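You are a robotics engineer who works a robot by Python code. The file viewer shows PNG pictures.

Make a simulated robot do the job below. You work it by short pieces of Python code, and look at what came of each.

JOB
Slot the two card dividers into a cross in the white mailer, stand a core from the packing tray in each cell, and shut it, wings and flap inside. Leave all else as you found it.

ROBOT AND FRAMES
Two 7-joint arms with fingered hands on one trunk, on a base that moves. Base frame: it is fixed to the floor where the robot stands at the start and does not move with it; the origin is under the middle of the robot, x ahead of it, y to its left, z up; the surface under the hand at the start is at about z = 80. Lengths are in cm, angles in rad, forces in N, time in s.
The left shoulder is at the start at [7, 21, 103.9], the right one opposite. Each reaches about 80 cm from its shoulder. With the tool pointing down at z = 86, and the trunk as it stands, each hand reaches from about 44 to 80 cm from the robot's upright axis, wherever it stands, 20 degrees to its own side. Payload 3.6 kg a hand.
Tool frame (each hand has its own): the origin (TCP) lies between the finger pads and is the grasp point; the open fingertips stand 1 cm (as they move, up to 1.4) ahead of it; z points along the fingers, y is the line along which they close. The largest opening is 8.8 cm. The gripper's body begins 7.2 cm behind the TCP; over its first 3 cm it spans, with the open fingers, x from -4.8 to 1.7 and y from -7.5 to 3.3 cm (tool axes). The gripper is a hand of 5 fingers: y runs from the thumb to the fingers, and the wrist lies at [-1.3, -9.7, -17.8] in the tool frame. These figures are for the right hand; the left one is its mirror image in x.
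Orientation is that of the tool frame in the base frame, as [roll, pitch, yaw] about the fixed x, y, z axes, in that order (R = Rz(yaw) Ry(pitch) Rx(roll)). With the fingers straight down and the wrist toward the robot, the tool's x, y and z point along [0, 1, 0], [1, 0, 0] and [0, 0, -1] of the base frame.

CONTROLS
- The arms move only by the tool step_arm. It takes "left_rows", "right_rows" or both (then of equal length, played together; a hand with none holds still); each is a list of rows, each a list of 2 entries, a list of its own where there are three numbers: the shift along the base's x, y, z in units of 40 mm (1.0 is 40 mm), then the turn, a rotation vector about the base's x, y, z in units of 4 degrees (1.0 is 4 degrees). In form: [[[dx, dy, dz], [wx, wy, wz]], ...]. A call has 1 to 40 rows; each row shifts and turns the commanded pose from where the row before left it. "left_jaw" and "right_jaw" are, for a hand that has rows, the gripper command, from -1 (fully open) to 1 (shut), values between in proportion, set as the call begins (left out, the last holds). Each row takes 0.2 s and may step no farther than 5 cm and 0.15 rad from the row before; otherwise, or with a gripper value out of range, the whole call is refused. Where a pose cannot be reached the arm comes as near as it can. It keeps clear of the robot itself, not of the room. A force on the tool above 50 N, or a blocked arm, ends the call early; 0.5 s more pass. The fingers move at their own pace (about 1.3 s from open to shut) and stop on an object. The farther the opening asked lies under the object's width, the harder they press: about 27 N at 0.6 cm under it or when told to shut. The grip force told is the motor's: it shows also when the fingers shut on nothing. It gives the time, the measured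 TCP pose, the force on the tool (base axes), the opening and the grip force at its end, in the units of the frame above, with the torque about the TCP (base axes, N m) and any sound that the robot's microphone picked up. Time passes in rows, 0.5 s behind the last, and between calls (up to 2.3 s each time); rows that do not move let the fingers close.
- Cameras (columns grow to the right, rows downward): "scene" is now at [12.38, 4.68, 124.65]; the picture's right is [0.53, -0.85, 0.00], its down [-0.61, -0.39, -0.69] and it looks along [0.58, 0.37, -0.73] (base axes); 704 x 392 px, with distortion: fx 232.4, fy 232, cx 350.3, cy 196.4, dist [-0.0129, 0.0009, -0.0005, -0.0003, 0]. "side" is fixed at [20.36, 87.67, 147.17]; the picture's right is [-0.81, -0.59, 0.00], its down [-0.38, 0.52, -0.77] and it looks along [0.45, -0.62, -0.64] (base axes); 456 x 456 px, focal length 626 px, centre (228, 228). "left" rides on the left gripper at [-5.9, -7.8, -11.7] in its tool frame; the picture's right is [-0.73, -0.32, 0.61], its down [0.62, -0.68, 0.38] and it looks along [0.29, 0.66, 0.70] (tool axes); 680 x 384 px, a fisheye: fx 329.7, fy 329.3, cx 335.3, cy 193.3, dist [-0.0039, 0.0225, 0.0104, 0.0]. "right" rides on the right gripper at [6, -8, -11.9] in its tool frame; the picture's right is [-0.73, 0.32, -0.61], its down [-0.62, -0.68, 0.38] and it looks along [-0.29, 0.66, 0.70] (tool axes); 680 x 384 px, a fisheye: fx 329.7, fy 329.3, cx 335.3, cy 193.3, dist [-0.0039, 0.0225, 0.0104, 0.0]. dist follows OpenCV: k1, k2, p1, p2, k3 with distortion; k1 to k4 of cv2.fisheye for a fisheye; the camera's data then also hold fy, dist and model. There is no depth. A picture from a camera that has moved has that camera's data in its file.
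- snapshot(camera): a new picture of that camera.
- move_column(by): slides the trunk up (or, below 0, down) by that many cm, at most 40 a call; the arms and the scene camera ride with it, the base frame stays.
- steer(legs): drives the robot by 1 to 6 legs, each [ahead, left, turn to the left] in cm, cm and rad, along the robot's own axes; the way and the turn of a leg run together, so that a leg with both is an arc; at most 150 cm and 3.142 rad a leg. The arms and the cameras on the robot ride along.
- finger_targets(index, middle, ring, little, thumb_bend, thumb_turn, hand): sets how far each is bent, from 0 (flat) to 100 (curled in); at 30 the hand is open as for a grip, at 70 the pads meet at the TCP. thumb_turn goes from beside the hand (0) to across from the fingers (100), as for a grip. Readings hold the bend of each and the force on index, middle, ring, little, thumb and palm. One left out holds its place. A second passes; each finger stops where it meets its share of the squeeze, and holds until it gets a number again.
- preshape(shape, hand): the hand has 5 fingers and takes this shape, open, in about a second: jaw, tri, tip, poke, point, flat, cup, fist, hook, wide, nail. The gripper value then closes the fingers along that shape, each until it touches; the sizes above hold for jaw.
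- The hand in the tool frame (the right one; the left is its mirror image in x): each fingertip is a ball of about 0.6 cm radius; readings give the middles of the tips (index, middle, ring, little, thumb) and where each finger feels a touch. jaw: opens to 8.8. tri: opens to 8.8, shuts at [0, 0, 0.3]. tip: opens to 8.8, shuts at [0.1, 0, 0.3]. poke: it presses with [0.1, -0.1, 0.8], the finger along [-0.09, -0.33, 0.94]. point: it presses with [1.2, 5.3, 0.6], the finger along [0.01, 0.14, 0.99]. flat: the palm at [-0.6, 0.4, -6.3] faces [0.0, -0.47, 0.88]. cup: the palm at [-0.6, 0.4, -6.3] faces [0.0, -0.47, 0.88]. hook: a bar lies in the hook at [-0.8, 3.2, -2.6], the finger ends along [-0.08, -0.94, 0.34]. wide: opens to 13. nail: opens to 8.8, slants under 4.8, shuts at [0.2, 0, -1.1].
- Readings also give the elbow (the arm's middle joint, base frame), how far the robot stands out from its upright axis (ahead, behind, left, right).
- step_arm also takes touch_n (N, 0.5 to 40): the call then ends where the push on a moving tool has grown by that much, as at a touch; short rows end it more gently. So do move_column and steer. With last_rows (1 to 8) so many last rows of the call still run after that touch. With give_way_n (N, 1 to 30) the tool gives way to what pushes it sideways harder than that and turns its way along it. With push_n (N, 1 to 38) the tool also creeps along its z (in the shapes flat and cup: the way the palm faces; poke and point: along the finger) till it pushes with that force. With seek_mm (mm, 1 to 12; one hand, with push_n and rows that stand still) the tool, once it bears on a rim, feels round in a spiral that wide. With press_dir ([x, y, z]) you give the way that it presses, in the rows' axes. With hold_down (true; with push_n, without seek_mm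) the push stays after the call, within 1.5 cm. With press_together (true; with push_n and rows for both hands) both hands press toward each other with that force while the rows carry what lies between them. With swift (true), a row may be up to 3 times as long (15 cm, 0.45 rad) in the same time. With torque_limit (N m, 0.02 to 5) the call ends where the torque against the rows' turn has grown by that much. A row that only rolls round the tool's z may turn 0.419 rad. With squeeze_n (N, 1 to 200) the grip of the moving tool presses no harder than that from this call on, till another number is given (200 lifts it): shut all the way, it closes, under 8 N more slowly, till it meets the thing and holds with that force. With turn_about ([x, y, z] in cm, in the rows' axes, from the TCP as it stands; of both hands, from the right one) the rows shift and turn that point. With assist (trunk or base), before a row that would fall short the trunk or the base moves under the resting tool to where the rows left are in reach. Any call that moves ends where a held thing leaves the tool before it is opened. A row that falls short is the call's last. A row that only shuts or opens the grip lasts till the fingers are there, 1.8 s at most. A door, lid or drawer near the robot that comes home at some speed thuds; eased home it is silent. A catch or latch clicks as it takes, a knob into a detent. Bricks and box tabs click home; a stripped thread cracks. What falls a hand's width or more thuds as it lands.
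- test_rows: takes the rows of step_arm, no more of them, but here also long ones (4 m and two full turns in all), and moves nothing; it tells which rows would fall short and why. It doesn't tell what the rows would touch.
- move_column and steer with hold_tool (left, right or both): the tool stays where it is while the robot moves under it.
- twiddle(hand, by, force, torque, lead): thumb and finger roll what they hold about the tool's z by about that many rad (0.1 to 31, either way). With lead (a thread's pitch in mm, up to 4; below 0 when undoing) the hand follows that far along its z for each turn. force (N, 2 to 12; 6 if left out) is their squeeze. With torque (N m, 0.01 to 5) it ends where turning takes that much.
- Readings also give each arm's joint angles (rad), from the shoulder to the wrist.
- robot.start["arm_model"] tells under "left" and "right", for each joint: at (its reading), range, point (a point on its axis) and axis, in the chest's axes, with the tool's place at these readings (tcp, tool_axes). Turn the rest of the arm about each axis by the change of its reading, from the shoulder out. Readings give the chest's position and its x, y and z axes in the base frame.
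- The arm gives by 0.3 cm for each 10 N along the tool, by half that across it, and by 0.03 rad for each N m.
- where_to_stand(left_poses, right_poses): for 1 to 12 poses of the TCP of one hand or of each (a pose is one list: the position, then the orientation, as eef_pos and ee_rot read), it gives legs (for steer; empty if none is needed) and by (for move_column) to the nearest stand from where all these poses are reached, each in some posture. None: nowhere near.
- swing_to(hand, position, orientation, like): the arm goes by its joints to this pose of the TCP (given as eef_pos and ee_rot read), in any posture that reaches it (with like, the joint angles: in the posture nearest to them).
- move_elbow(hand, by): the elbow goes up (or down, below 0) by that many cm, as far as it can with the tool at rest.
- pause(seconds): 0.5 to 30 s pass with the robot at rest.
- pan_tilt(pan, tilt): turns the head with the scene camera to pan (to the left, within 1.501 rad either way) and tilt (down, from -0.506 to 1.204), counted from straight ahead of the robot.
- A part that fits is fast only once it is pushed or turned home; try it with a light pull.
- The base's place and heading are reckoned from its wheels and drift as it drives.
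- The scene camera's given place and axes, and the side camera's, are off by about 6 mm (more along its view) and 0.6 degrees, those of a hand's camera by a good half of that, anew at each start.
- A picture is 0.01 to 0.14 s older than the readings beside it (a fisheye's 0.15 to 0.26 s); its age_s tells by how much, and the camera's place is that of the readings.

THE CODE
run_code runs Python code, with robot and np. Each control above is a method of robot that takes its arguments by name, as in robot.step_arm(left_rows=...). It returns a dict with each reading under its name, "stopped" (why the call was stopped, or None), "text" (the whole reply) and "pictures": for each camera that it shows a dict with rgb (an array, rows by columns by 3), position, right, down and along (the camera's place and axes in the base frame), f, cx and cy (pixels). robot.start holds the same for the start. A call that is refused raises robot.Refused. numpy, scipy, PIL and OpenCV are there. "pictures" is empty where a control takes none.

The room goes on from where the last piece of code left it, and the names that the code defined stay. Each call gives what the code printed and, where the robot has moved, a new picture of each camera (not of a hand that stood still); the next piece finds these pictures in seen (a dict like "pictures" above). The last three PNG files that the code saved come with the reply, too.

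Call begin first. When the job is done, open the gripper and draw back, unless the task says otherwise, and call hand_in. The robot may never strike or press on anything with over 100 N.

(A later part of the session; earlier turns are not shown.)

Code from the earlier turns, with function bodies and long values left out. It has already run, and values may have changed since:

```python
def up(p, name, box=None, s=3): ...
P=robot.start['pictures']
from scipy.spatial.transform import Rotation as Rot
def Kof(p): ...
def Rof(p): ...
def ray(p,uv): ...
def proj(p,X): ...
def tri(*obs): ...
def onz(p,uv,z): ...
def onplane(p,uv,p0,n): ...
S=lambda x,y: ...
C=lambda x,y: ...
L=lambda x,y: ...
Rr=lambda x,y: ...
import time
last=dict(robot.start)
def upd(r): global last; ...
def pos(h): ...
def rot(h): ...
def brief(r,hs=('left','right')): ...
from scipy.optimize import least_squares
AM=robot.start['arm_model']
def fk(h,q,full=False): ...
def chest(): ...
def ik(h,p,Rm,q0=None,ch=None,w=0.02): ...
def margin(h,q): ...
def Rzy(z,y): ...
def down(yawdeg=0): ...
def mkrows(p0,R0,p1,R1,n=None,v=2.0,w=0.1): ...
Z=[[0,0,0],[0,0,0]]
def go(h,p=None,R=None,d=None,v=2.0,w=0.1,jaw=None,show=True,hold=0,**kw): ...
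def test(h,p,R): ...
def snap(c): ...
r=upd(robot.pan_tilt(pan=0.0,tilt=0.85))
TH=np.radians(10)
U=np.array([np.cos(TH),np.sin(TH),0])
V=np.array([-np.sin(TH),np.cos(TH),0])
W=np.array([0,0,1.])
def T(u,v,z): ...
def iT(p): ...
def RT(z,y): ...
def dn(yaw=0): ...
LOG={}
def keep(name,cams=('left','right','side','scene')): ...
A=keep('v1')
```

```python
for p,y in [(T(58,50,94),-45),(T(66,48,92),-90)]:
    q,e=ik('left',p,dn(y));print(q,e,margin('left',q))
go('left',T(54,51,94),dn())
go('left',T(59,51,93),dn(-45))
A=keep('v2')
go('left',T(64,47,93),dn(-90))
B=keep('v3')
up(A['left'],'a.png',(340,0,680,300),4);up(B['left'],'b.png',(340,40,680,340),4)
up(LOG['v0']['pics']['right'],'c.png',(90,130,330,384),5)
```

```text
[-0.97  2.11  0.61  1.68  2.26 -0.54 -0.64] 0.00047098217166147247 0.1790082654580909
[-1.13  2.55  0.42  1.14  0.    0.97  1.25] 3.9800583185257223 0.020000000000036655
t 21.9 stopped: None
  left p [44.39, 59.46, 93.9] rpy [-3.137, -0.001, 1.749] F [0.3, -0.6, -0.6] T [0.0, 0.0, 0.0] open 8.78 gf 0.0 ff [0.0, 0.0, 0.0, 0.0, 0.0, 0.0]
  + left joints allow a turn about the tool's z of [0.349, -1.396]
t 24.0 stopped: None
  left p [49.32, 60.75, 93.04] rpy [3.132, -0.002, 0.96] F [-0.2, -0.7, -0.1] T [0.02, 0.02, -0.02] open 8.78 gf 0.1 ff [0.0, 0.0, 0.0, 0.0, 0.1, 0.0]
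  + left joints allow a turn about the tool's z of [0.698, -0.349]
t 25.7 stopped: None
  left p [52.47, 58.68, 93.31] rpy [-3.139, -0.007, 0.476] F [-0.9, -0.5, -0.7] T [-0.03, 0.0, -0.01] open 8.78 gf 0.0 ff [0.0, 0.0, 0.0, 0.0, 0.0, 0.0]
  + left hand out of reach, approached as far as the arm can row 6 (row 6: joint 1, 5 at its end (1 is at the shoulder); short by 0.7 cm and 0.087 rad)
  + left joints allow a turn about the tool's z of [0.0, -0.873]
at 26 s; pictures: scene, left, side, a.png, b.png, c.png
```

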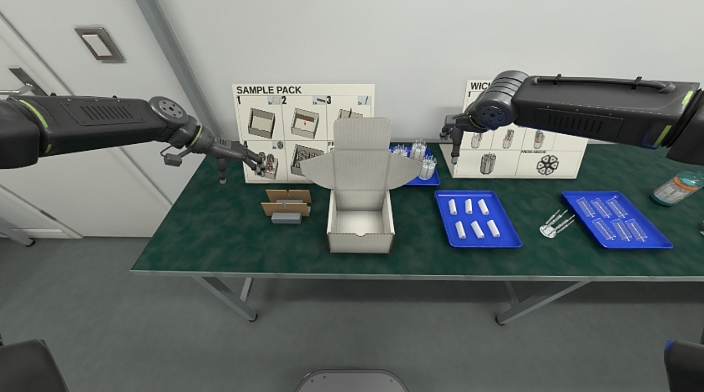

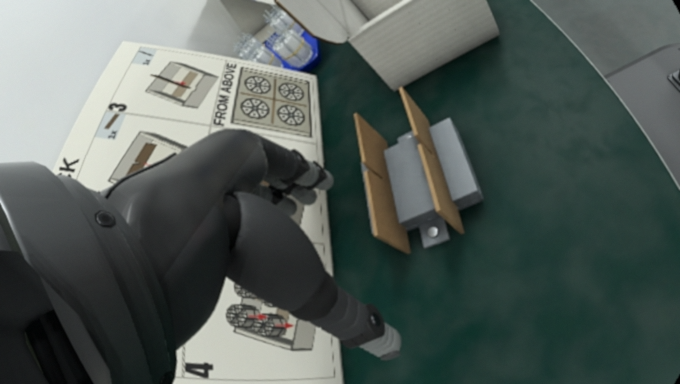

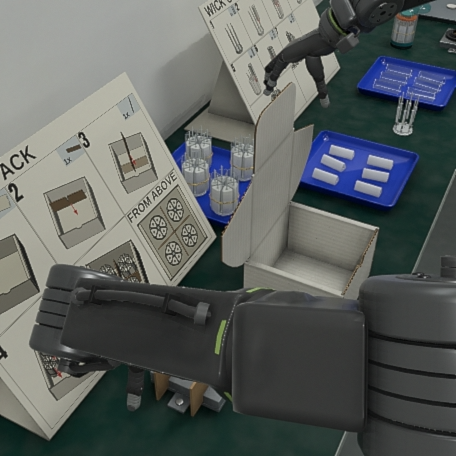

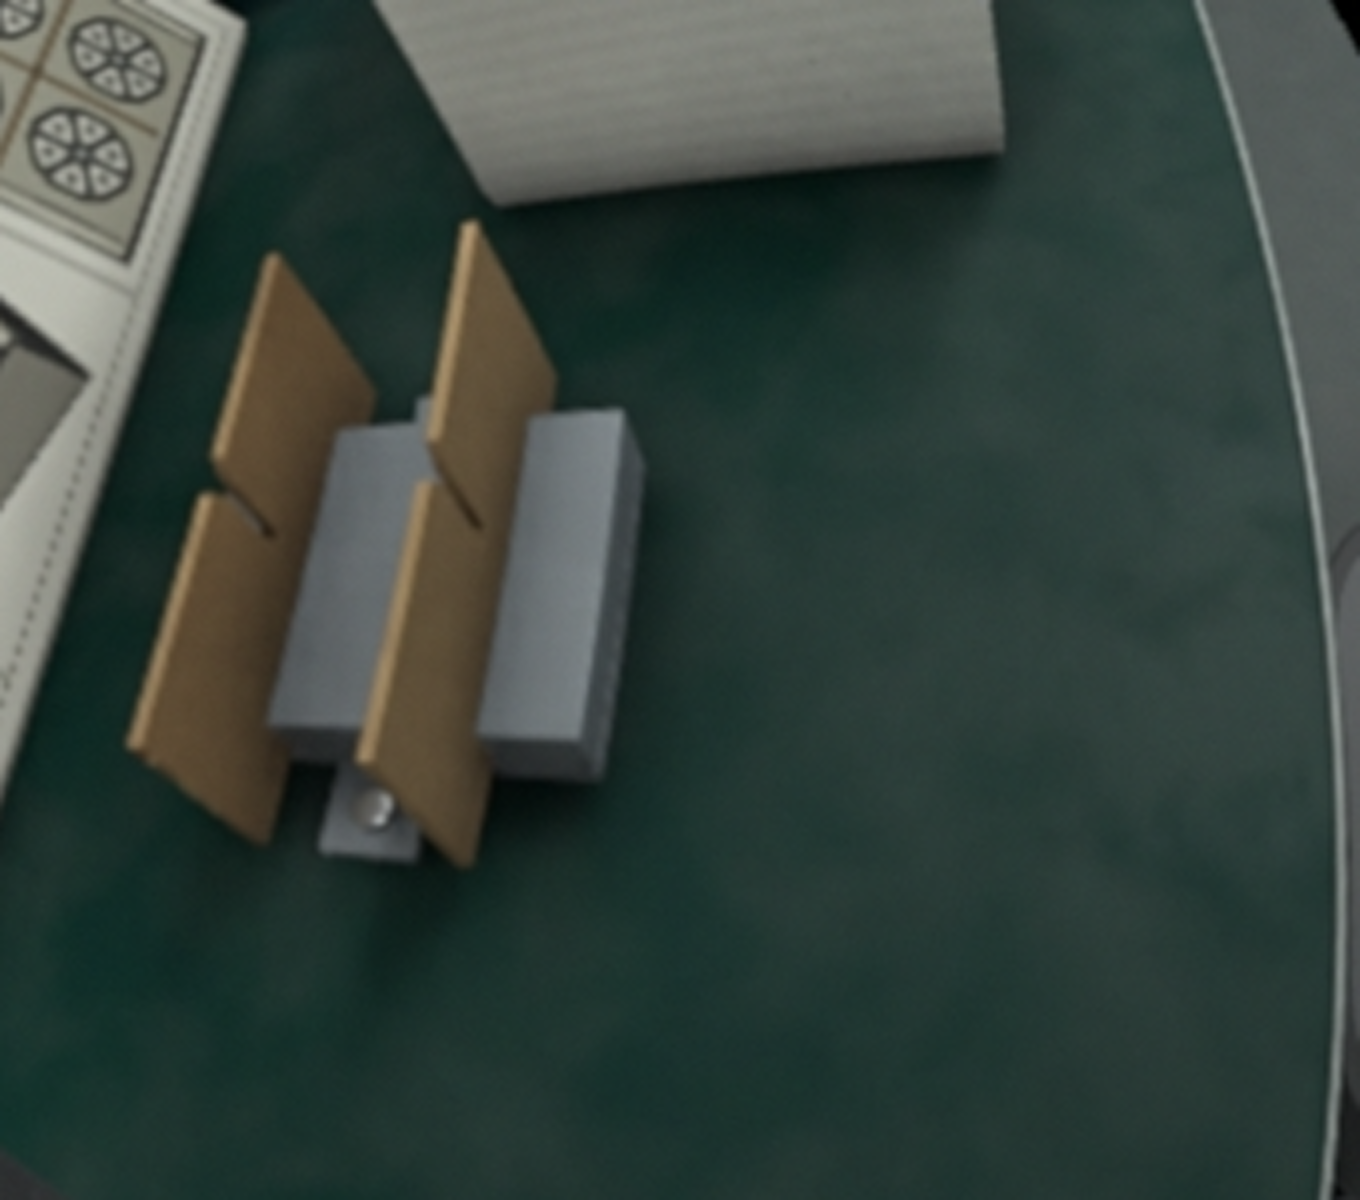

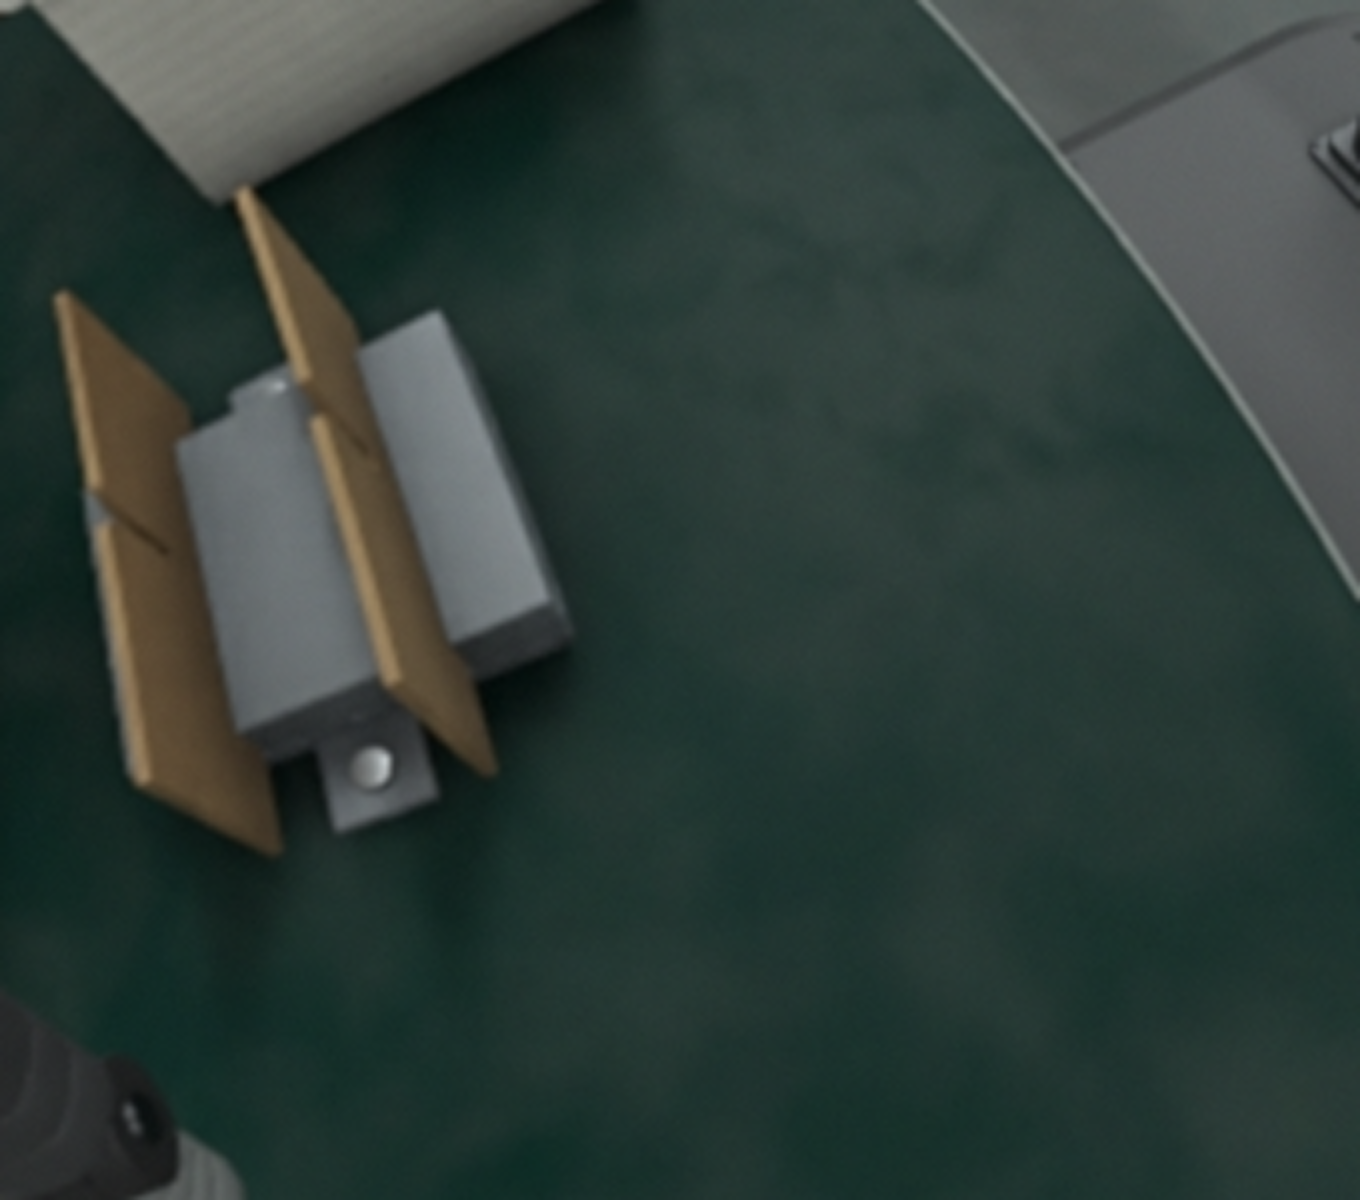

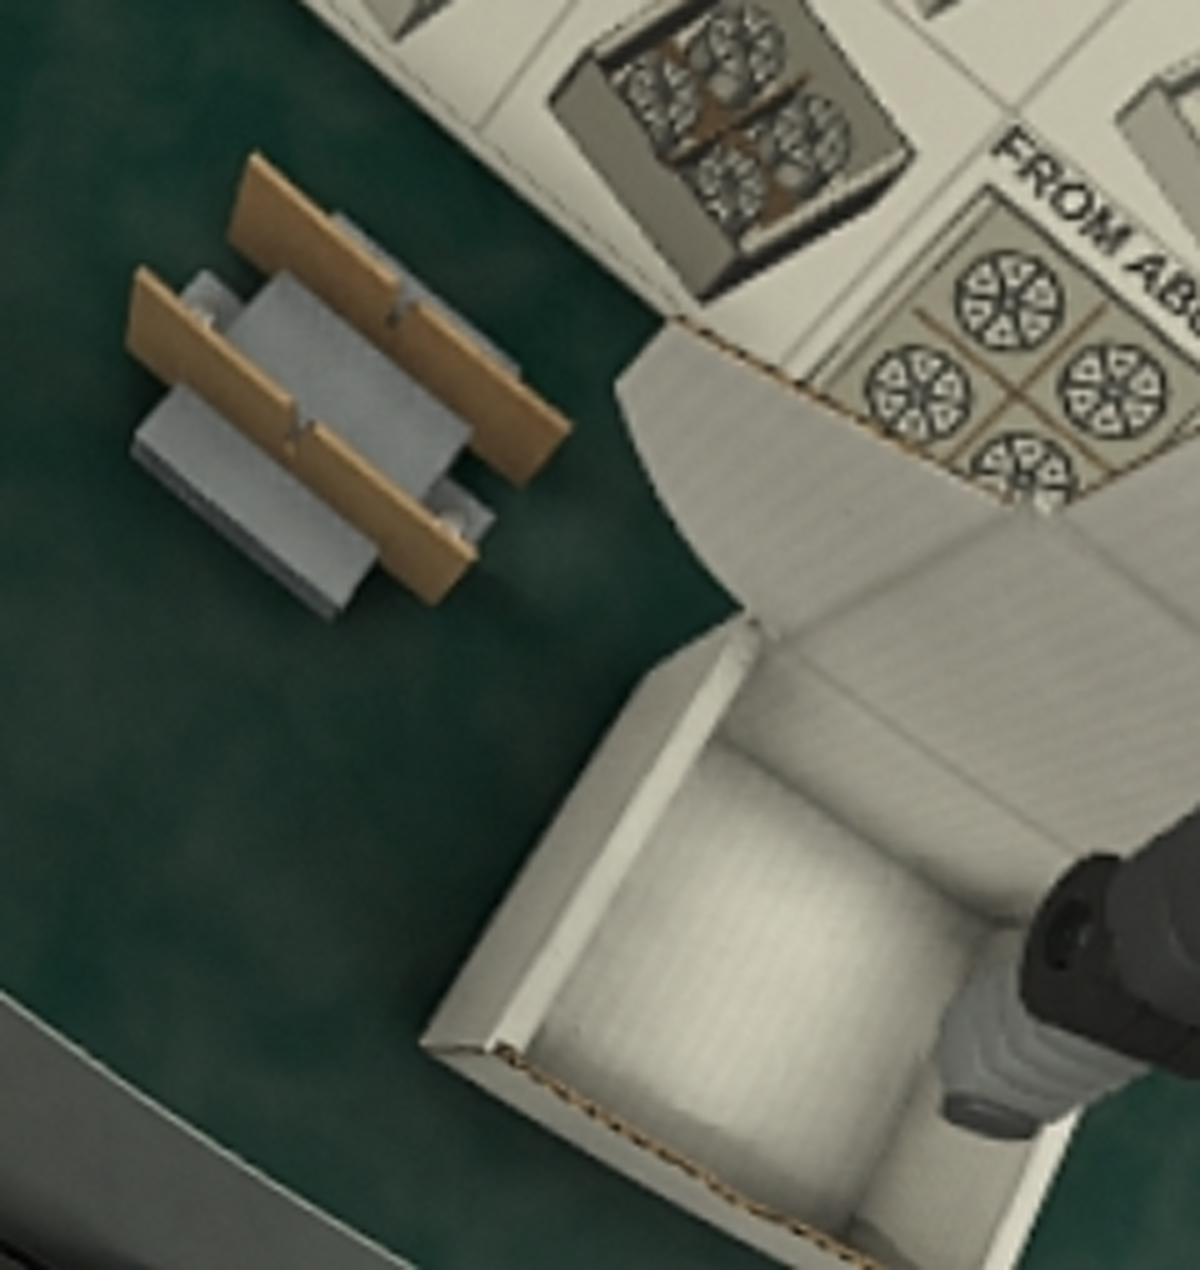

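```python
OBS=[]
def addobs(view,cam,org,s,d):
    p=LOG[view]['pics'][cam]
    for k,(x,y) in d.items(): OBS.append((view,cam,k,np.array([(x+.5)/s-.5+org[0],(y+.5)/s-.5+org[1]])))
addobs('v1','left',(340,0),4,dict(F_TL=(316,598),F_TR=(868,124),F_SL=(583,371),F_SR=(629,329),F_BL=(440,744),B_TL=(181,435),B_TR=(665,27),B_SL=(413,237),B_SR=(452,204),kL=(586,715),kR=(912,430),bBLb=(1018,113)))
addobs('v2','left',(340,0),4,dict(F_TL=(363,763),F_TR=(471,222),F_SL=(425,484),F_SR=(433,441),F_BL=(468,869),B_TL=(133,747),B_TR=(273,255),B_SL=(207,494),B_SR=(219,461),B_BL=(265,845),kL=(583,740),kR=(622,409),bBLb=(497,206),bFLb=(1003,150),scr=(373,808)))
addobs('v3','left',(340,40),4,dict(F_TL=(392,686),F_TR=(243,188),F_SL=(317,420),F_SR=(305,381),F_BL=(493,775),B_TL=(143,783),B_TR=(61,293),B_SL=(104,526),B_SR=(96,490),B_BL=(277,855),kL=(551,598),kR=(440,311),bBLb=(218,206),scr=(371,767)))
addobs('v0','right',(90,130),5,dict(F_TL=(141,268),F_TR=(476,555),F_SL=(293,403),F_SR=(315,424),B_TL=(255,153),B_TR=(571,427),kL=(133,438),kR=(341,609),bFLb=(421,1046)))
LOG['s0']={'pics':P}
addobs('s0','side',(0,0),3,dict(F_TL=(574,1163),F_TR=(717,953),B_TL=(466,1117),B_TR=(616,914),F_BL=(579,1247),B_BL=(474,1199),bFLb=(1007,1027),bBLb=(730,922),scr=(538,1205),kL=(663,1208),kR=(742,1068)))
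CAL={c:np.zeros(6) for c in ('left','right','side','scene')}
def cor(p,c,x=None):
    x=CAL[c] if x is None else x
    R=Rof(p); u_,_,vt=np.linalg.svd(R);R=u_@vt
    q=dict(p);q['position']=np.array(p['position'])+R.T@x[:3]
    R2=Rot.from_rotvec(x[3:]).as_matrix()@R
    q['right'],q['down'],q['along']=R2
    return q
PTS={}
def BA(verbose=True):
    names=sorted({o[2] for o in OBS if sum(1 for o2 in OBS if o2[2]==o[2])>=2})
    obs=[o for o in OBS if o[2] in names]
    cams=list(CAL); views=sorted({(o[0],o[1]) for o in obs})
    X0=[tri(*[(LOG[o[0]]['pics'][o[1]],o[3]) for o in obs if o[2]==n])[0] for n in names]
    sig={'left':[.35]*3+[.006]*3,'right':[.35]*3+[.006]*3,'side':[1.]*3+[.015]*3,'scene':[.6]*3+[.01]*3}
    sv=np.array([.05]*3+[.002]*3)
    nc=6*len(cams);nv=6*len(views)
    def f(x):
        res=[]
        Xs=x[nc+nv:].reshape(-1,3)
        for j,(vw,c) in enumerate(views):
            oo=[o for o in obs if o[0]==vw and o[1]==c]
            i=cams.index(c);p=cor(LOG[vw]['pics'][c],c,x[6*i:6*i+6]+x[nc+6*j:nc+6*j+6])
            res.append(((proj(p,Xs[[names.index(o[2]) for o in oo]])-np.array([o[3] for o in oo]))/.6).ravel())
            res.append(x[nc+6*j:nc+6*j+6]/sv)
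        for i,c in enumerate(cams): res.append(x[6*i:6*i+6]/sig[c])
        return np.concatenate(res)
    s=least_squares(f,np.r_[np.zeros(nc+nv),np.ravel(X0)],loss='soft_l1',f_scale=2,x_scale='jac')
    for i,c in enumerate(cams): CAL[c]=s.x[6*i:6*i+6]
    cov=np.linalg.inv(s.jac.T@s.jac);sd=np.sqrt(np.diag(cov))
    for j,n in enumerate(names): PTS[n]=s.x[nc+nv+3*j:nc+nv+3*j+3]
    if verbose:
        print('rms',np.sqrt(np.mean(s.fun**2)))
        for i,c in enumerate(cams): print(c,CAL[c][:3],np.degrees(CAL[c][3:]),'sd',sd[6*i:6*i+3])
        for j,n in enumerate(names): print(n,iT(PTS[n]),sd[nc+nv+3*j:nc+nv+3*j+3])
BA()
```

```text
rms 0.5224529244482923
left [ 0.14  0.12 -0.73] [0.14 0.02 0.03] sd [0.24 0.21 0.24]
right [-0.21  0.28  0.02] [0.21 0.06 0.09] sd [0.28 0.27 0.28]
side [-0.58  0.14 -0.2 ] [ 0.01 -0.36  0.16] sd [0.55 0.58 0.64]
scene [-0.  0. -0.] [-0. -0.  0.] sd [0.6 0.6 0.6]
B_BL [63.96 44.74 79.74] [0.22 0.14 0.62]
B_SL [63.72 39.07 85.58] [0.16 0.11 0.5 ]
B_SR [63.79 38.05 85.47] [0.17 0.12 0.5 ]
B_TL [63.89 44.82 85.52] [0.14 0.1  0.49]
B_TR [63.61 32.31 85.62] [0.18 0.16 0.51]
F_BL [58.85 44.87 79.75] [0.11 0.1  0.55]
F_SL [58.79 39.13 85.48] [0.12 0.1  0.49]
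F_SR [58.75 38.14 85.54] [0.12 0.11 0.5 ]
F_TL [58.92 44.89 85.43] [0.1  0.09 0.48]
F_TR [58.59 32.36 85.62] [0.14 0.16 0.51]
bBLb [61.1  25.3  79.42] [0.24 0.3  0.63]
bFLb [46.91 25.54 79.42] [0.14 0.27 0.61]
kL [56.26 42.57 81.47] [0.1  0.09 0.53]
kR [56.22 34.61 81.44] [0.12 0.15 0.56]
scr [61.43 43.65 79.7 ] [0.2  0.16 0.64]
at 26 s; pictures: none, as the robot has not moved
```

```python
rng=np.random.default_rng(0)
def best(h,p,R,ch=None,n=14,q0=None):
    c,A=ch if ch else chest()
    Rm=R.as_matrix();pl=A.T@(np.array(p)-c);Rl=A.T@Rm
    rg=np.array(AM[h]['range']);out=[]
    def f(q):
        x,R=fk(h,q); m=np.minimum(q-rg[:,0],rg[:,1]-q)
        return np.r_[x-pl,20*Rot.from_matrix(R@Rl.T).as_rotvec(),.5*np.maximum(0,.5-m)]
    for i in range(n):
        s=least_squares(f,q0 if (i==0 and q0 is not None) else rng.uniform(rg[:,0]*.8+.1,rg[:,1]*.8),bounds=(rg[:,0],rg[:,1]),max_nfev=50)
        e=np.linalg.norm(s.fun[:6])
        if e<.1 and not any(np.abs(s.x-o[1]).max()<.5 for o in out): out.append((margin(h,s.x),s.x,iT(c+A@fk(h,s.x,True)[2][3])))
    return sorted(out,key=lambda o:-o[0])
def chT(u=None,v=None,z=None,yaw=0):
    c,A=chest();t=iT(c)
    return T(t[0] if u is None else u,t[1] if v is None else v,t[2] if z is None else z),Rot.from_euler('z',yaw,degrees=True).as_matrix()@A
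def showbest(h,p,R,ch=None,k=2,**kw):
    o=best(h,p,R,ch,**kw)
    if not o: print('   none')
    for m,q,e in o[:k]: print('   m %.2f'%m,q,'elbow',e)
t0=time.time()
for z in (104,116,126):
    for u in (58.8,63.8):
        print('slot',z,u);showbest('left',T(u,38.6,89),dn(-91.4),chT(z=z),n=8)
print(time.time()-t0)
```

```text
slot 104 58.8
   m 0.31 [ 1.97  0.76 -2.12  1.4  -0.6   1.11  1.86] elbow [ 34.11  60.3  111.88]
   m 0.07 [-1.01  2.49  0.7   1.4  -0.32  1.03  1.68] elbow [ 34.21  58.05 115.79]
slot 104 63.8
   m 0.20 [ 1.89  0.59 -2.13  1.06 -0.5   1.22  1.73] elbow [ 37.38  55.99 111.04]
   m 0.15 [ 1.8   0.62 -1.94  1.06  2.48 -1.27 -1.34] elbow [ 37.37  56.76 109.09]
slot 116 58.8
   m 0.47 [ 1.69  0.74 -2.08  1.35 -0.68  0.95  1.74] elbow [ 35.67  59.93 117.47]
   m 0.38 [ 1.54  0.78 -1.82  1.35  2.26 -1.03 -1.3 ] elbow [ 35.01  60.76 114.59]
slot 116 63.8
   m 0.34 [ 1.64  0.57 -2.1   1.01 -0.53  1.07  1.6 ] elbow [ 38.63  55.37 116.55]
   m 0.00 [ 1.79 -0.17  2.49  1.01  1.38  1.41  0.84] elbow [ 41.64  37.52 120.3 ]
slot 126 58.8
   m 0.50 [ 1.37  0.68 -1.88  1.17 -0.81  0.91  1.64] elbow [ 36.16  58.3  119.94]
   m 0.50 [ 1.37  0.68 -1.88  1.17  2.33 -0.91 -1.5 ] elbow [ 36.16  58.3  119.94]
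slot 126 63.8
   m 0.37 [ 1.41  0.45 -2.09  0.76 -0.48  1.04  1.42] elbow [ 39.45  52.15 119.97]
   m 0.32 [ 1.32  0.48 -1.82  0.76  2.4  -1.09 -1.64] elbow [ 38.74  52.82 118.25]
5.483322620391846
at 26 s; pictures: none, as the robot has not moved
```

```python
def swing(h,p,R,like=None):
    kw={} if like is None else {'like':[float(x) for x in like]}
    r=upd(robot.swing_to(hand=h,position=[float(x) for x in p],orientation=R.as_euler('xyz').tolist(),**kw));brief(r,(h,));print(r[h+'_joint angles'],iT(r[h+'_elbow']));return r
go('left',T(50,50,104),dn(-20))
print(last['left_joint angles'])
showbest('left',T(50,50,104),dn(-20),k=4)
RHr=RT((0,1,0),(1,0,0));RHl=RT((0,-1,0),(1,0,0))
print('handover');showbest('right',T(50,28,105),RHr,k=3);showbest('left',T(50,32,105),RHl,k=3)
print('pick');showbest('right',T(58.8,41,85),dn(-1.4),k=3)
r=upd(robot.preshape(shape='tri',hand='left'));print(r['left_fingertips'],r['left_bend'])
r=upd(robot.preshape(shape='tri',hand='right'));print(r['right_fingertips'],r['right_bend'])
```

```text
t 28.2 stopped: None
  left p [40.49, 57.61, 103.85] rpy [-3.14, 0.0, 1.4] F [0.5, 0.0, -0.1] T [0.01, 0.03, -0.03] open 8.78 gf 0.0 ff [0.0, 0.0, 0.0, 0.2, 0.1, 0.0]
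  + left joints allow a turn about the tool's z of [1.571, 0.0]
[-0.178, 2.463, -0.115, 2.166, 2.204, -0.239, 0.077]
   m 0.36 [ 2.22  1.44 -2.06  2.15  1.48 -1.05  0.41] elbow [ 17.33  71.01 118.94]
   m 0.27 [ 2.24  1.44 -2.09  2.15 -1.66  1.05 -2.73] elbow [ 17.32  71.   119.07]
   m 0.13 [ 2.55 -0.27  2.43  2.15  1.62  0.97  1.13] elbow [ 29.81  34.42 139.69]
   m 0.00 [-0.2   2.57 -0.18  2.15 -0.37  0.17  2.68] elbow [ 19.05  58.05 140.42]
handover
   m 0.36 [ 0.75  0.61 -1.1   2.15  0.02 -0.46  2.47] elbow [ 30.28 -16.52  97.31]
   m 0.36 [ 0.49  0.45 -0.81  2.15  0.41 -0.52  1.87] elbow [ 26.35 -12.5   91.66]
   m 0.36 [ 0.25  0.14 -0.5   2.15  0.69 -0.74  1.29] elbow [21.07 -4.02 86.9 ]
   m 0.33 [ 1.29  1.32 -1.7   2.18 -1.92 -0.29 -1.52] elbow [ 21.13  69.95 112.77]
   m 0.33 [ 0.2   1.06 -0.4   2.18 -1.13  0.24 -2.5 ] elbow [ 16.97  67.21 100.93]
   m 0.33 [ 0.57  1.26 -0.89  2.18  0.41  0.12  2.34] elbow [ 19.    69.5  107.39]
pick
   none
[[-0.65, 4.88, 0.28], [0.76, 5.02, 0.29], [2.06, -0.63, -4.2], [3.03, -0.75, -4.82], [-0.08, -4.97, 0.1]] [31.0, 30.0, 92.0, 93.0, 30.0, 97.0]
[[0.72, 4.95, 0.19], [-0.7, 4.99, 0.27], [-2.11, -0.6, -4.33], [-2.99, -0.72, -4.81], [-0.09, -5.0, 0.08]] [31.0, 30.0, 93.0, 93.0, 30.0, 97.0]
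at 30 s; pictures: scene, left, side
```

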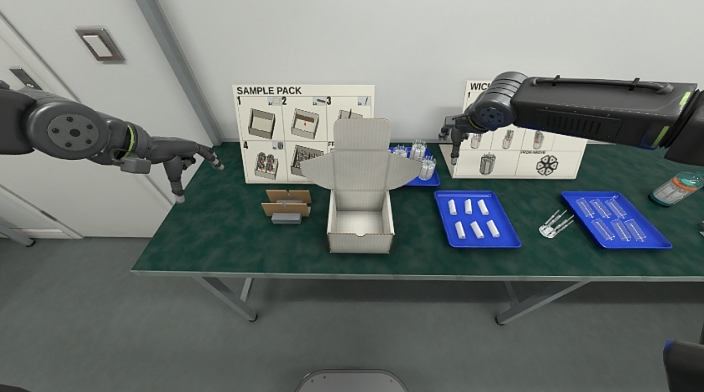

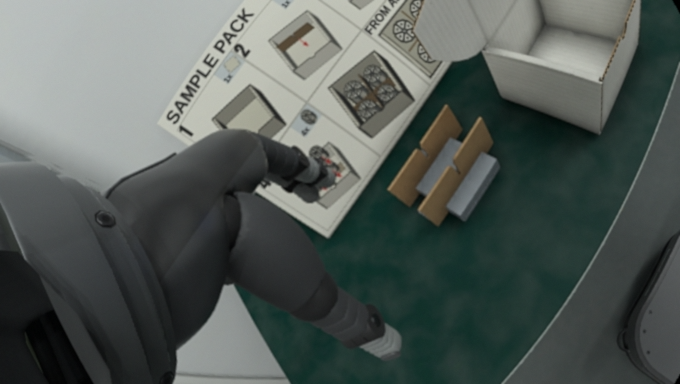

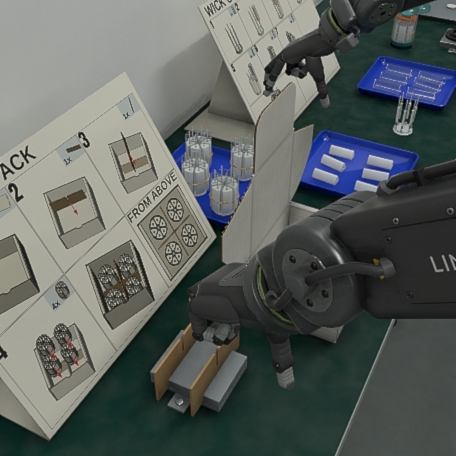

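```python
def about(ax,deg): return Rot.from_rotvec(np.array(ax,float)*np.radians(deg))
for z in (116,126,134):
    for tilt in (0,15,30):
        print('pick',z,tilt);showbest('right',T(58.8,41,85),about(U,tilt)*dn(-1.4),chT(z=z),n=6,k=1)
for v in (28,34):
    print('base v',v);showbest('right',T(58.8,41,85),dn(-1.4),chT(v=v,z=122),n=6,k=1)
```

```text
pick 116 0
   none
pick 116 15
   m 0.16 [ 1.38 -0.24 -1.82  1.07  0.82 -1.02  1.73] elbow [ 39.66   8.83 109.77]
pick 116 30
   m 0.33 [ 1.18 -0.07 -1.59  1.22  0.55 -0.92  1.79] elbow [ 39.27   4.02 104.45]
pick 126 0
   none
pick 126 15
   m 0.08 [ 1.   -0.32 -1.57  0.74  0.43 -0.9   1.54] elbow [ 34.93  11.39 110.86]
pick 126 30
   m 0.23 [ 0.97 -0.17 -1.57  0.91  0.37 -0.71  1.73] elbow [ 35.66   6.89 109.08]
pick 134 0
   none
pick 134 15
   none
pick 134 30
   none
base v 28
   m 0.20 [ 1.4  -0.2  -2.04  1.11  0.89 -1.08  1.7 ] elbow [ 40.1   15.3  115.71]
base v 34
   m 0.36 [ 1.48 -0.02 -2.1   1.34  0.85 -1.05  1.8 ] elbow [ 41.5   15.91 117.61]
at 30 s; pictures: none, as the robot has not moved
```

```python
go('right',T(64,-6,110),dn())
go('right',T(48,-2,110),dn())
go('left',T(50,48,110),dn(-20))
swing('left',T(50,46,110),dn(-20),like=[2.22,1.3,-2.06,2.15,1.48,-1.05,0.41])
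r=upd(robot.steer(legs=[[0,12,0]]));brief(r);print(iT(r['chest position']),r['robot x, y, heading'])
r=upd(robot.move_column(by=5));print(iT(pos('left')),iT(pos('right')))
```

```text
t 31.7 stopped: None
  right p [63.8, 5.3, 109.95] rpy [3.135, 0.001, 1.744] F [-0.3, 0.2, -0.6] T [0.01, -0.01, 0.01] open 8.63 gf 0.1 ff [0.0, 0.0, 0.0, 0.0, 0.0, 0.0]
  + right joints allow a turn about the tool's z of [1.222, -1.396]
t 33.9 stopped: None
  right p [47.75, 6.24, 110.04] rpy [3.141, -0.006, 1.74] F [-0.3, 0.1, 0.3] T [-0.05, 0.01, -0.03] open 8.63 gf 0.1 ff [0.0, 0.0, 0.0, 0.1, 0.1, 0.0]
  + right joints allow a turn about the tool's z of [1.222, -1.92]
t 35.1 stopped: None
  left p [40.97, 56.18, 110.11] rpy [-3.139, 0.001, 1.395] F [0.0, 0.3, 0.6] T [0.0, -0.01, -0.01] open 8.62 gf 0.1 ff [0.1, 0.0, 0.0, 0.1, 0.0, 0.1]
  + left joints allow a turn about the tool's z of [1.396, -1.396]
t 38.6 stopped: None
  left p [41.22, 53.96, 110.01] rpy [-3.139, 0.003, 1.396] F [-1.0, 0.8, -1.0] T [0.0, 0.01, -0.07] open 8.62 gf 0.1 ff [0.0, 0.1, 0.0, 0.0, 0.1, 0.0]
[2.231, 1.304, -1.885, 2.147, 1.576, -1.182, 0.532] [ 20.18  70.03 121.75]
t 40.4 stopped: None
  left p [39.14, 65.79, 110.02] rpy [-3.139, 0.005, 1.397] F [0.1, 0.3, 0.9] T [-0.02, 0.0, -0.01] open 8.62 gf 0.0 ff [0.0, 0.0, 0.0, 0.0, 0.0, 0.1]
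  right p [45.7, 18.21, 110.32] rpy [-3.14, -0.003, 1.743] F [-0.4, 0.5, 0.0] T [0.02, 0.02, -0.01] open 8.63 gf 0.2 ff [0.0, 0.1, 0.1, 0.0, 0.1, 0.0]
[  4.25  32.16 116.06] [-1.69, 31.92, 0.175]
[ 49.98  57.93 115.02] [ 48.17   9.79 115.07]
at 42 s; pictures: scene, right, left, side
```

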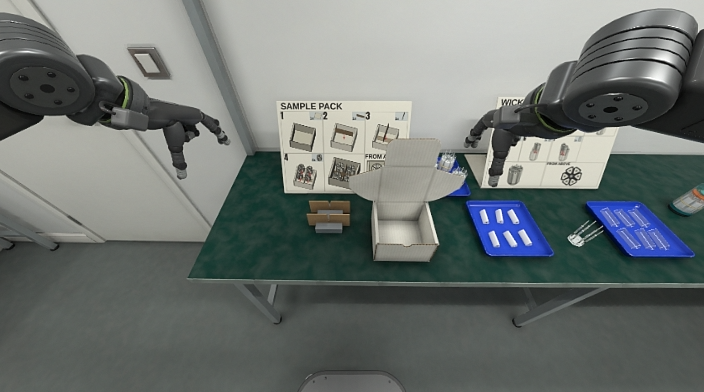

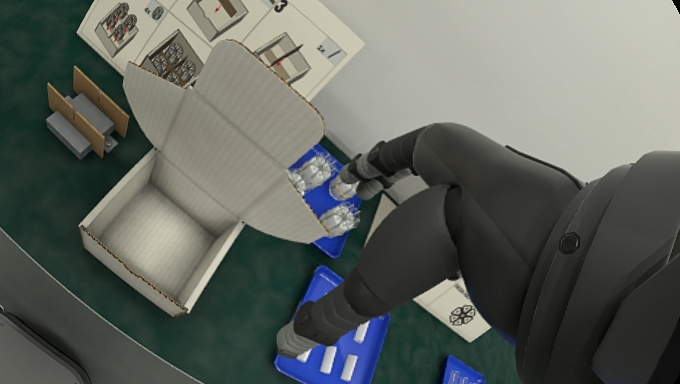

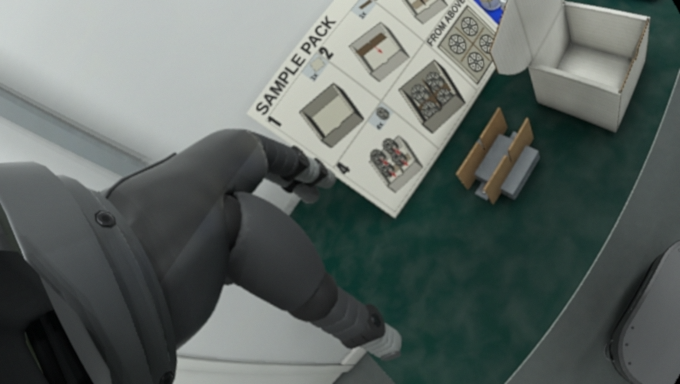

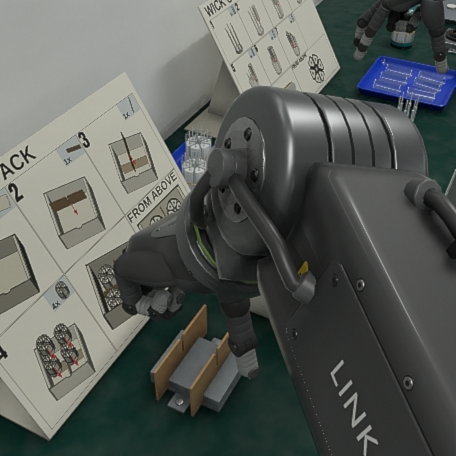

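```python
keep('w0')
go('left',T(52,53,84),dn(-10),jaw=0.9)
r=go('left',d=[0,0,-4.5],v=.25,touch_n=3);print(r['left_fingertips'],iT(pos('left')))
r=upd(robot.pause(seconds=.5));brief(r,('left',))
go('left',d=[0,0,6])
A=keep('w1')
go('left',T(50,62,105),dn(-10),jaw=-1)
go('right',T(48,20,102),dn())
go('right',T(49,32,96),dn())
B=keep('w2')
up(A['left'],'a.png',(340,0,680,300),4);up(B['right'],'b.png',(0,0,340,300),4)
```

```text
t 45.3 stopped: None
  left p [41.93, 61.24, 83.78] rpy [-3.141, 0.0, 1.571] F [-0.1, 0.2, -0.2] T [-0.01, -0.01, -0.02] open 0.43 gf 0.1 ff [0.0, 0.0, 0.0, 0.0, 0.0, 0.0]
  + left joints allow a turn about the tool's z of [0.524, -2.094]
t 48.6 stopped: stopped in row 14 (left hand): the force on the tool changed by as much as was asked; the commanded pose now lies on the row's line, as far along as the tool got
  left p [42.01, 61.29, 81.12] rpy [-3.141, 0.0, 1.571] F [-0.2, -0.5, -0.1] T [0.04, -0.02, -0.01] open 0.43 gf 0.0 ff [0.0, 0.0, 0.0, 0.0, 0.1, 0.1]
  + left joints allow a turn about the tool's z of [0.698, -2.094]
  + stopped in row 14 (left hand) the force on the tool changed by as much as was asked; the commanded pose now lies on the row's line, as far along as the tool got
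[[-0.69, 0.79, 0.31], [0.71, 0.82, 0.4], [2.19, -0.62, -4.61], [2.98, -0.7, -5.28], [-0.02, -0.86, 0.31]] [52.01 53.06 81.12]
t 49.1 stopped: None
  left p [41.98, 61.28, 81.1] rpy [-3.141, -0.002, 1.571] F [-0.8, 0.1, 0.9] T [-0.01, 0.01, -0.02] open 0.42 gf 0.0 ff [0.1, 0.1, 0.1, 0.1, 0.4, 0.1]
  + left_mean force [0.37, -0.12, 0.06]
  + left_touch [None, None, None, None, [-0.38, -1.23, 1.0]]
  + right_mean force [0.21, -0.19, 0.02]
t 50.2 stopped: None
  left p [41.86, 61.07, 87.0] rpy [3.14, -0.002, 1.571] F [-0.1, 0.5, 0.4] T [-0.02, 0.03, 0.01] open 0.42 gf 0.2 ff [0.0, 0.1, 0.0, 0.0, 0.0, 0.0]
  + left joints allow a turn about the tool's z of [0.524, -2.094]
t 52.9 stopped: None
  left p [38.64, 69.88, 105.08] rpy [-3.141, 0.0, 1.571] F [0.7, 0.3, -0.4] T [-0.03, 0.0, 0.02] open 8.27 gf 0.0 ff [0.0, 0.1, 0.0, 0.1, 0.1, 0.1]
  + left joints allow a turn about the tool's z of [1.92, -1.222]
t 55.2 stopped: None
  right p [43.81, 28.31, 102.02] rpy [-3.14, -0.004, 1.742] F [-1.0, 0.1, -0.2] T [0.02, -0.03, 0.01] open 8.63 gf 0.2 ff [0.1, 0.0, 0.1, 0.0, 0.0, 0.1]
  + right joints allow a turn about the tool's z of [1.92, -0.873]
t 57.3 stopped: None
  right p [42.6, 39.87, 95.97] rpy [-3.141, 0.001, 1.75] F [0.0, -0.8, -0.1] T [0.01, 0.03, 0.0] open 8.63 gf 0.0 ff [0.0, 0.0, 0.0, 0.1, 0.0, 0.1]
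  + right joints allow a turn about the tool's z of [1.745, -1.047]
at 57 s; pictures: scene, right, left, side, a.png, b.png
```

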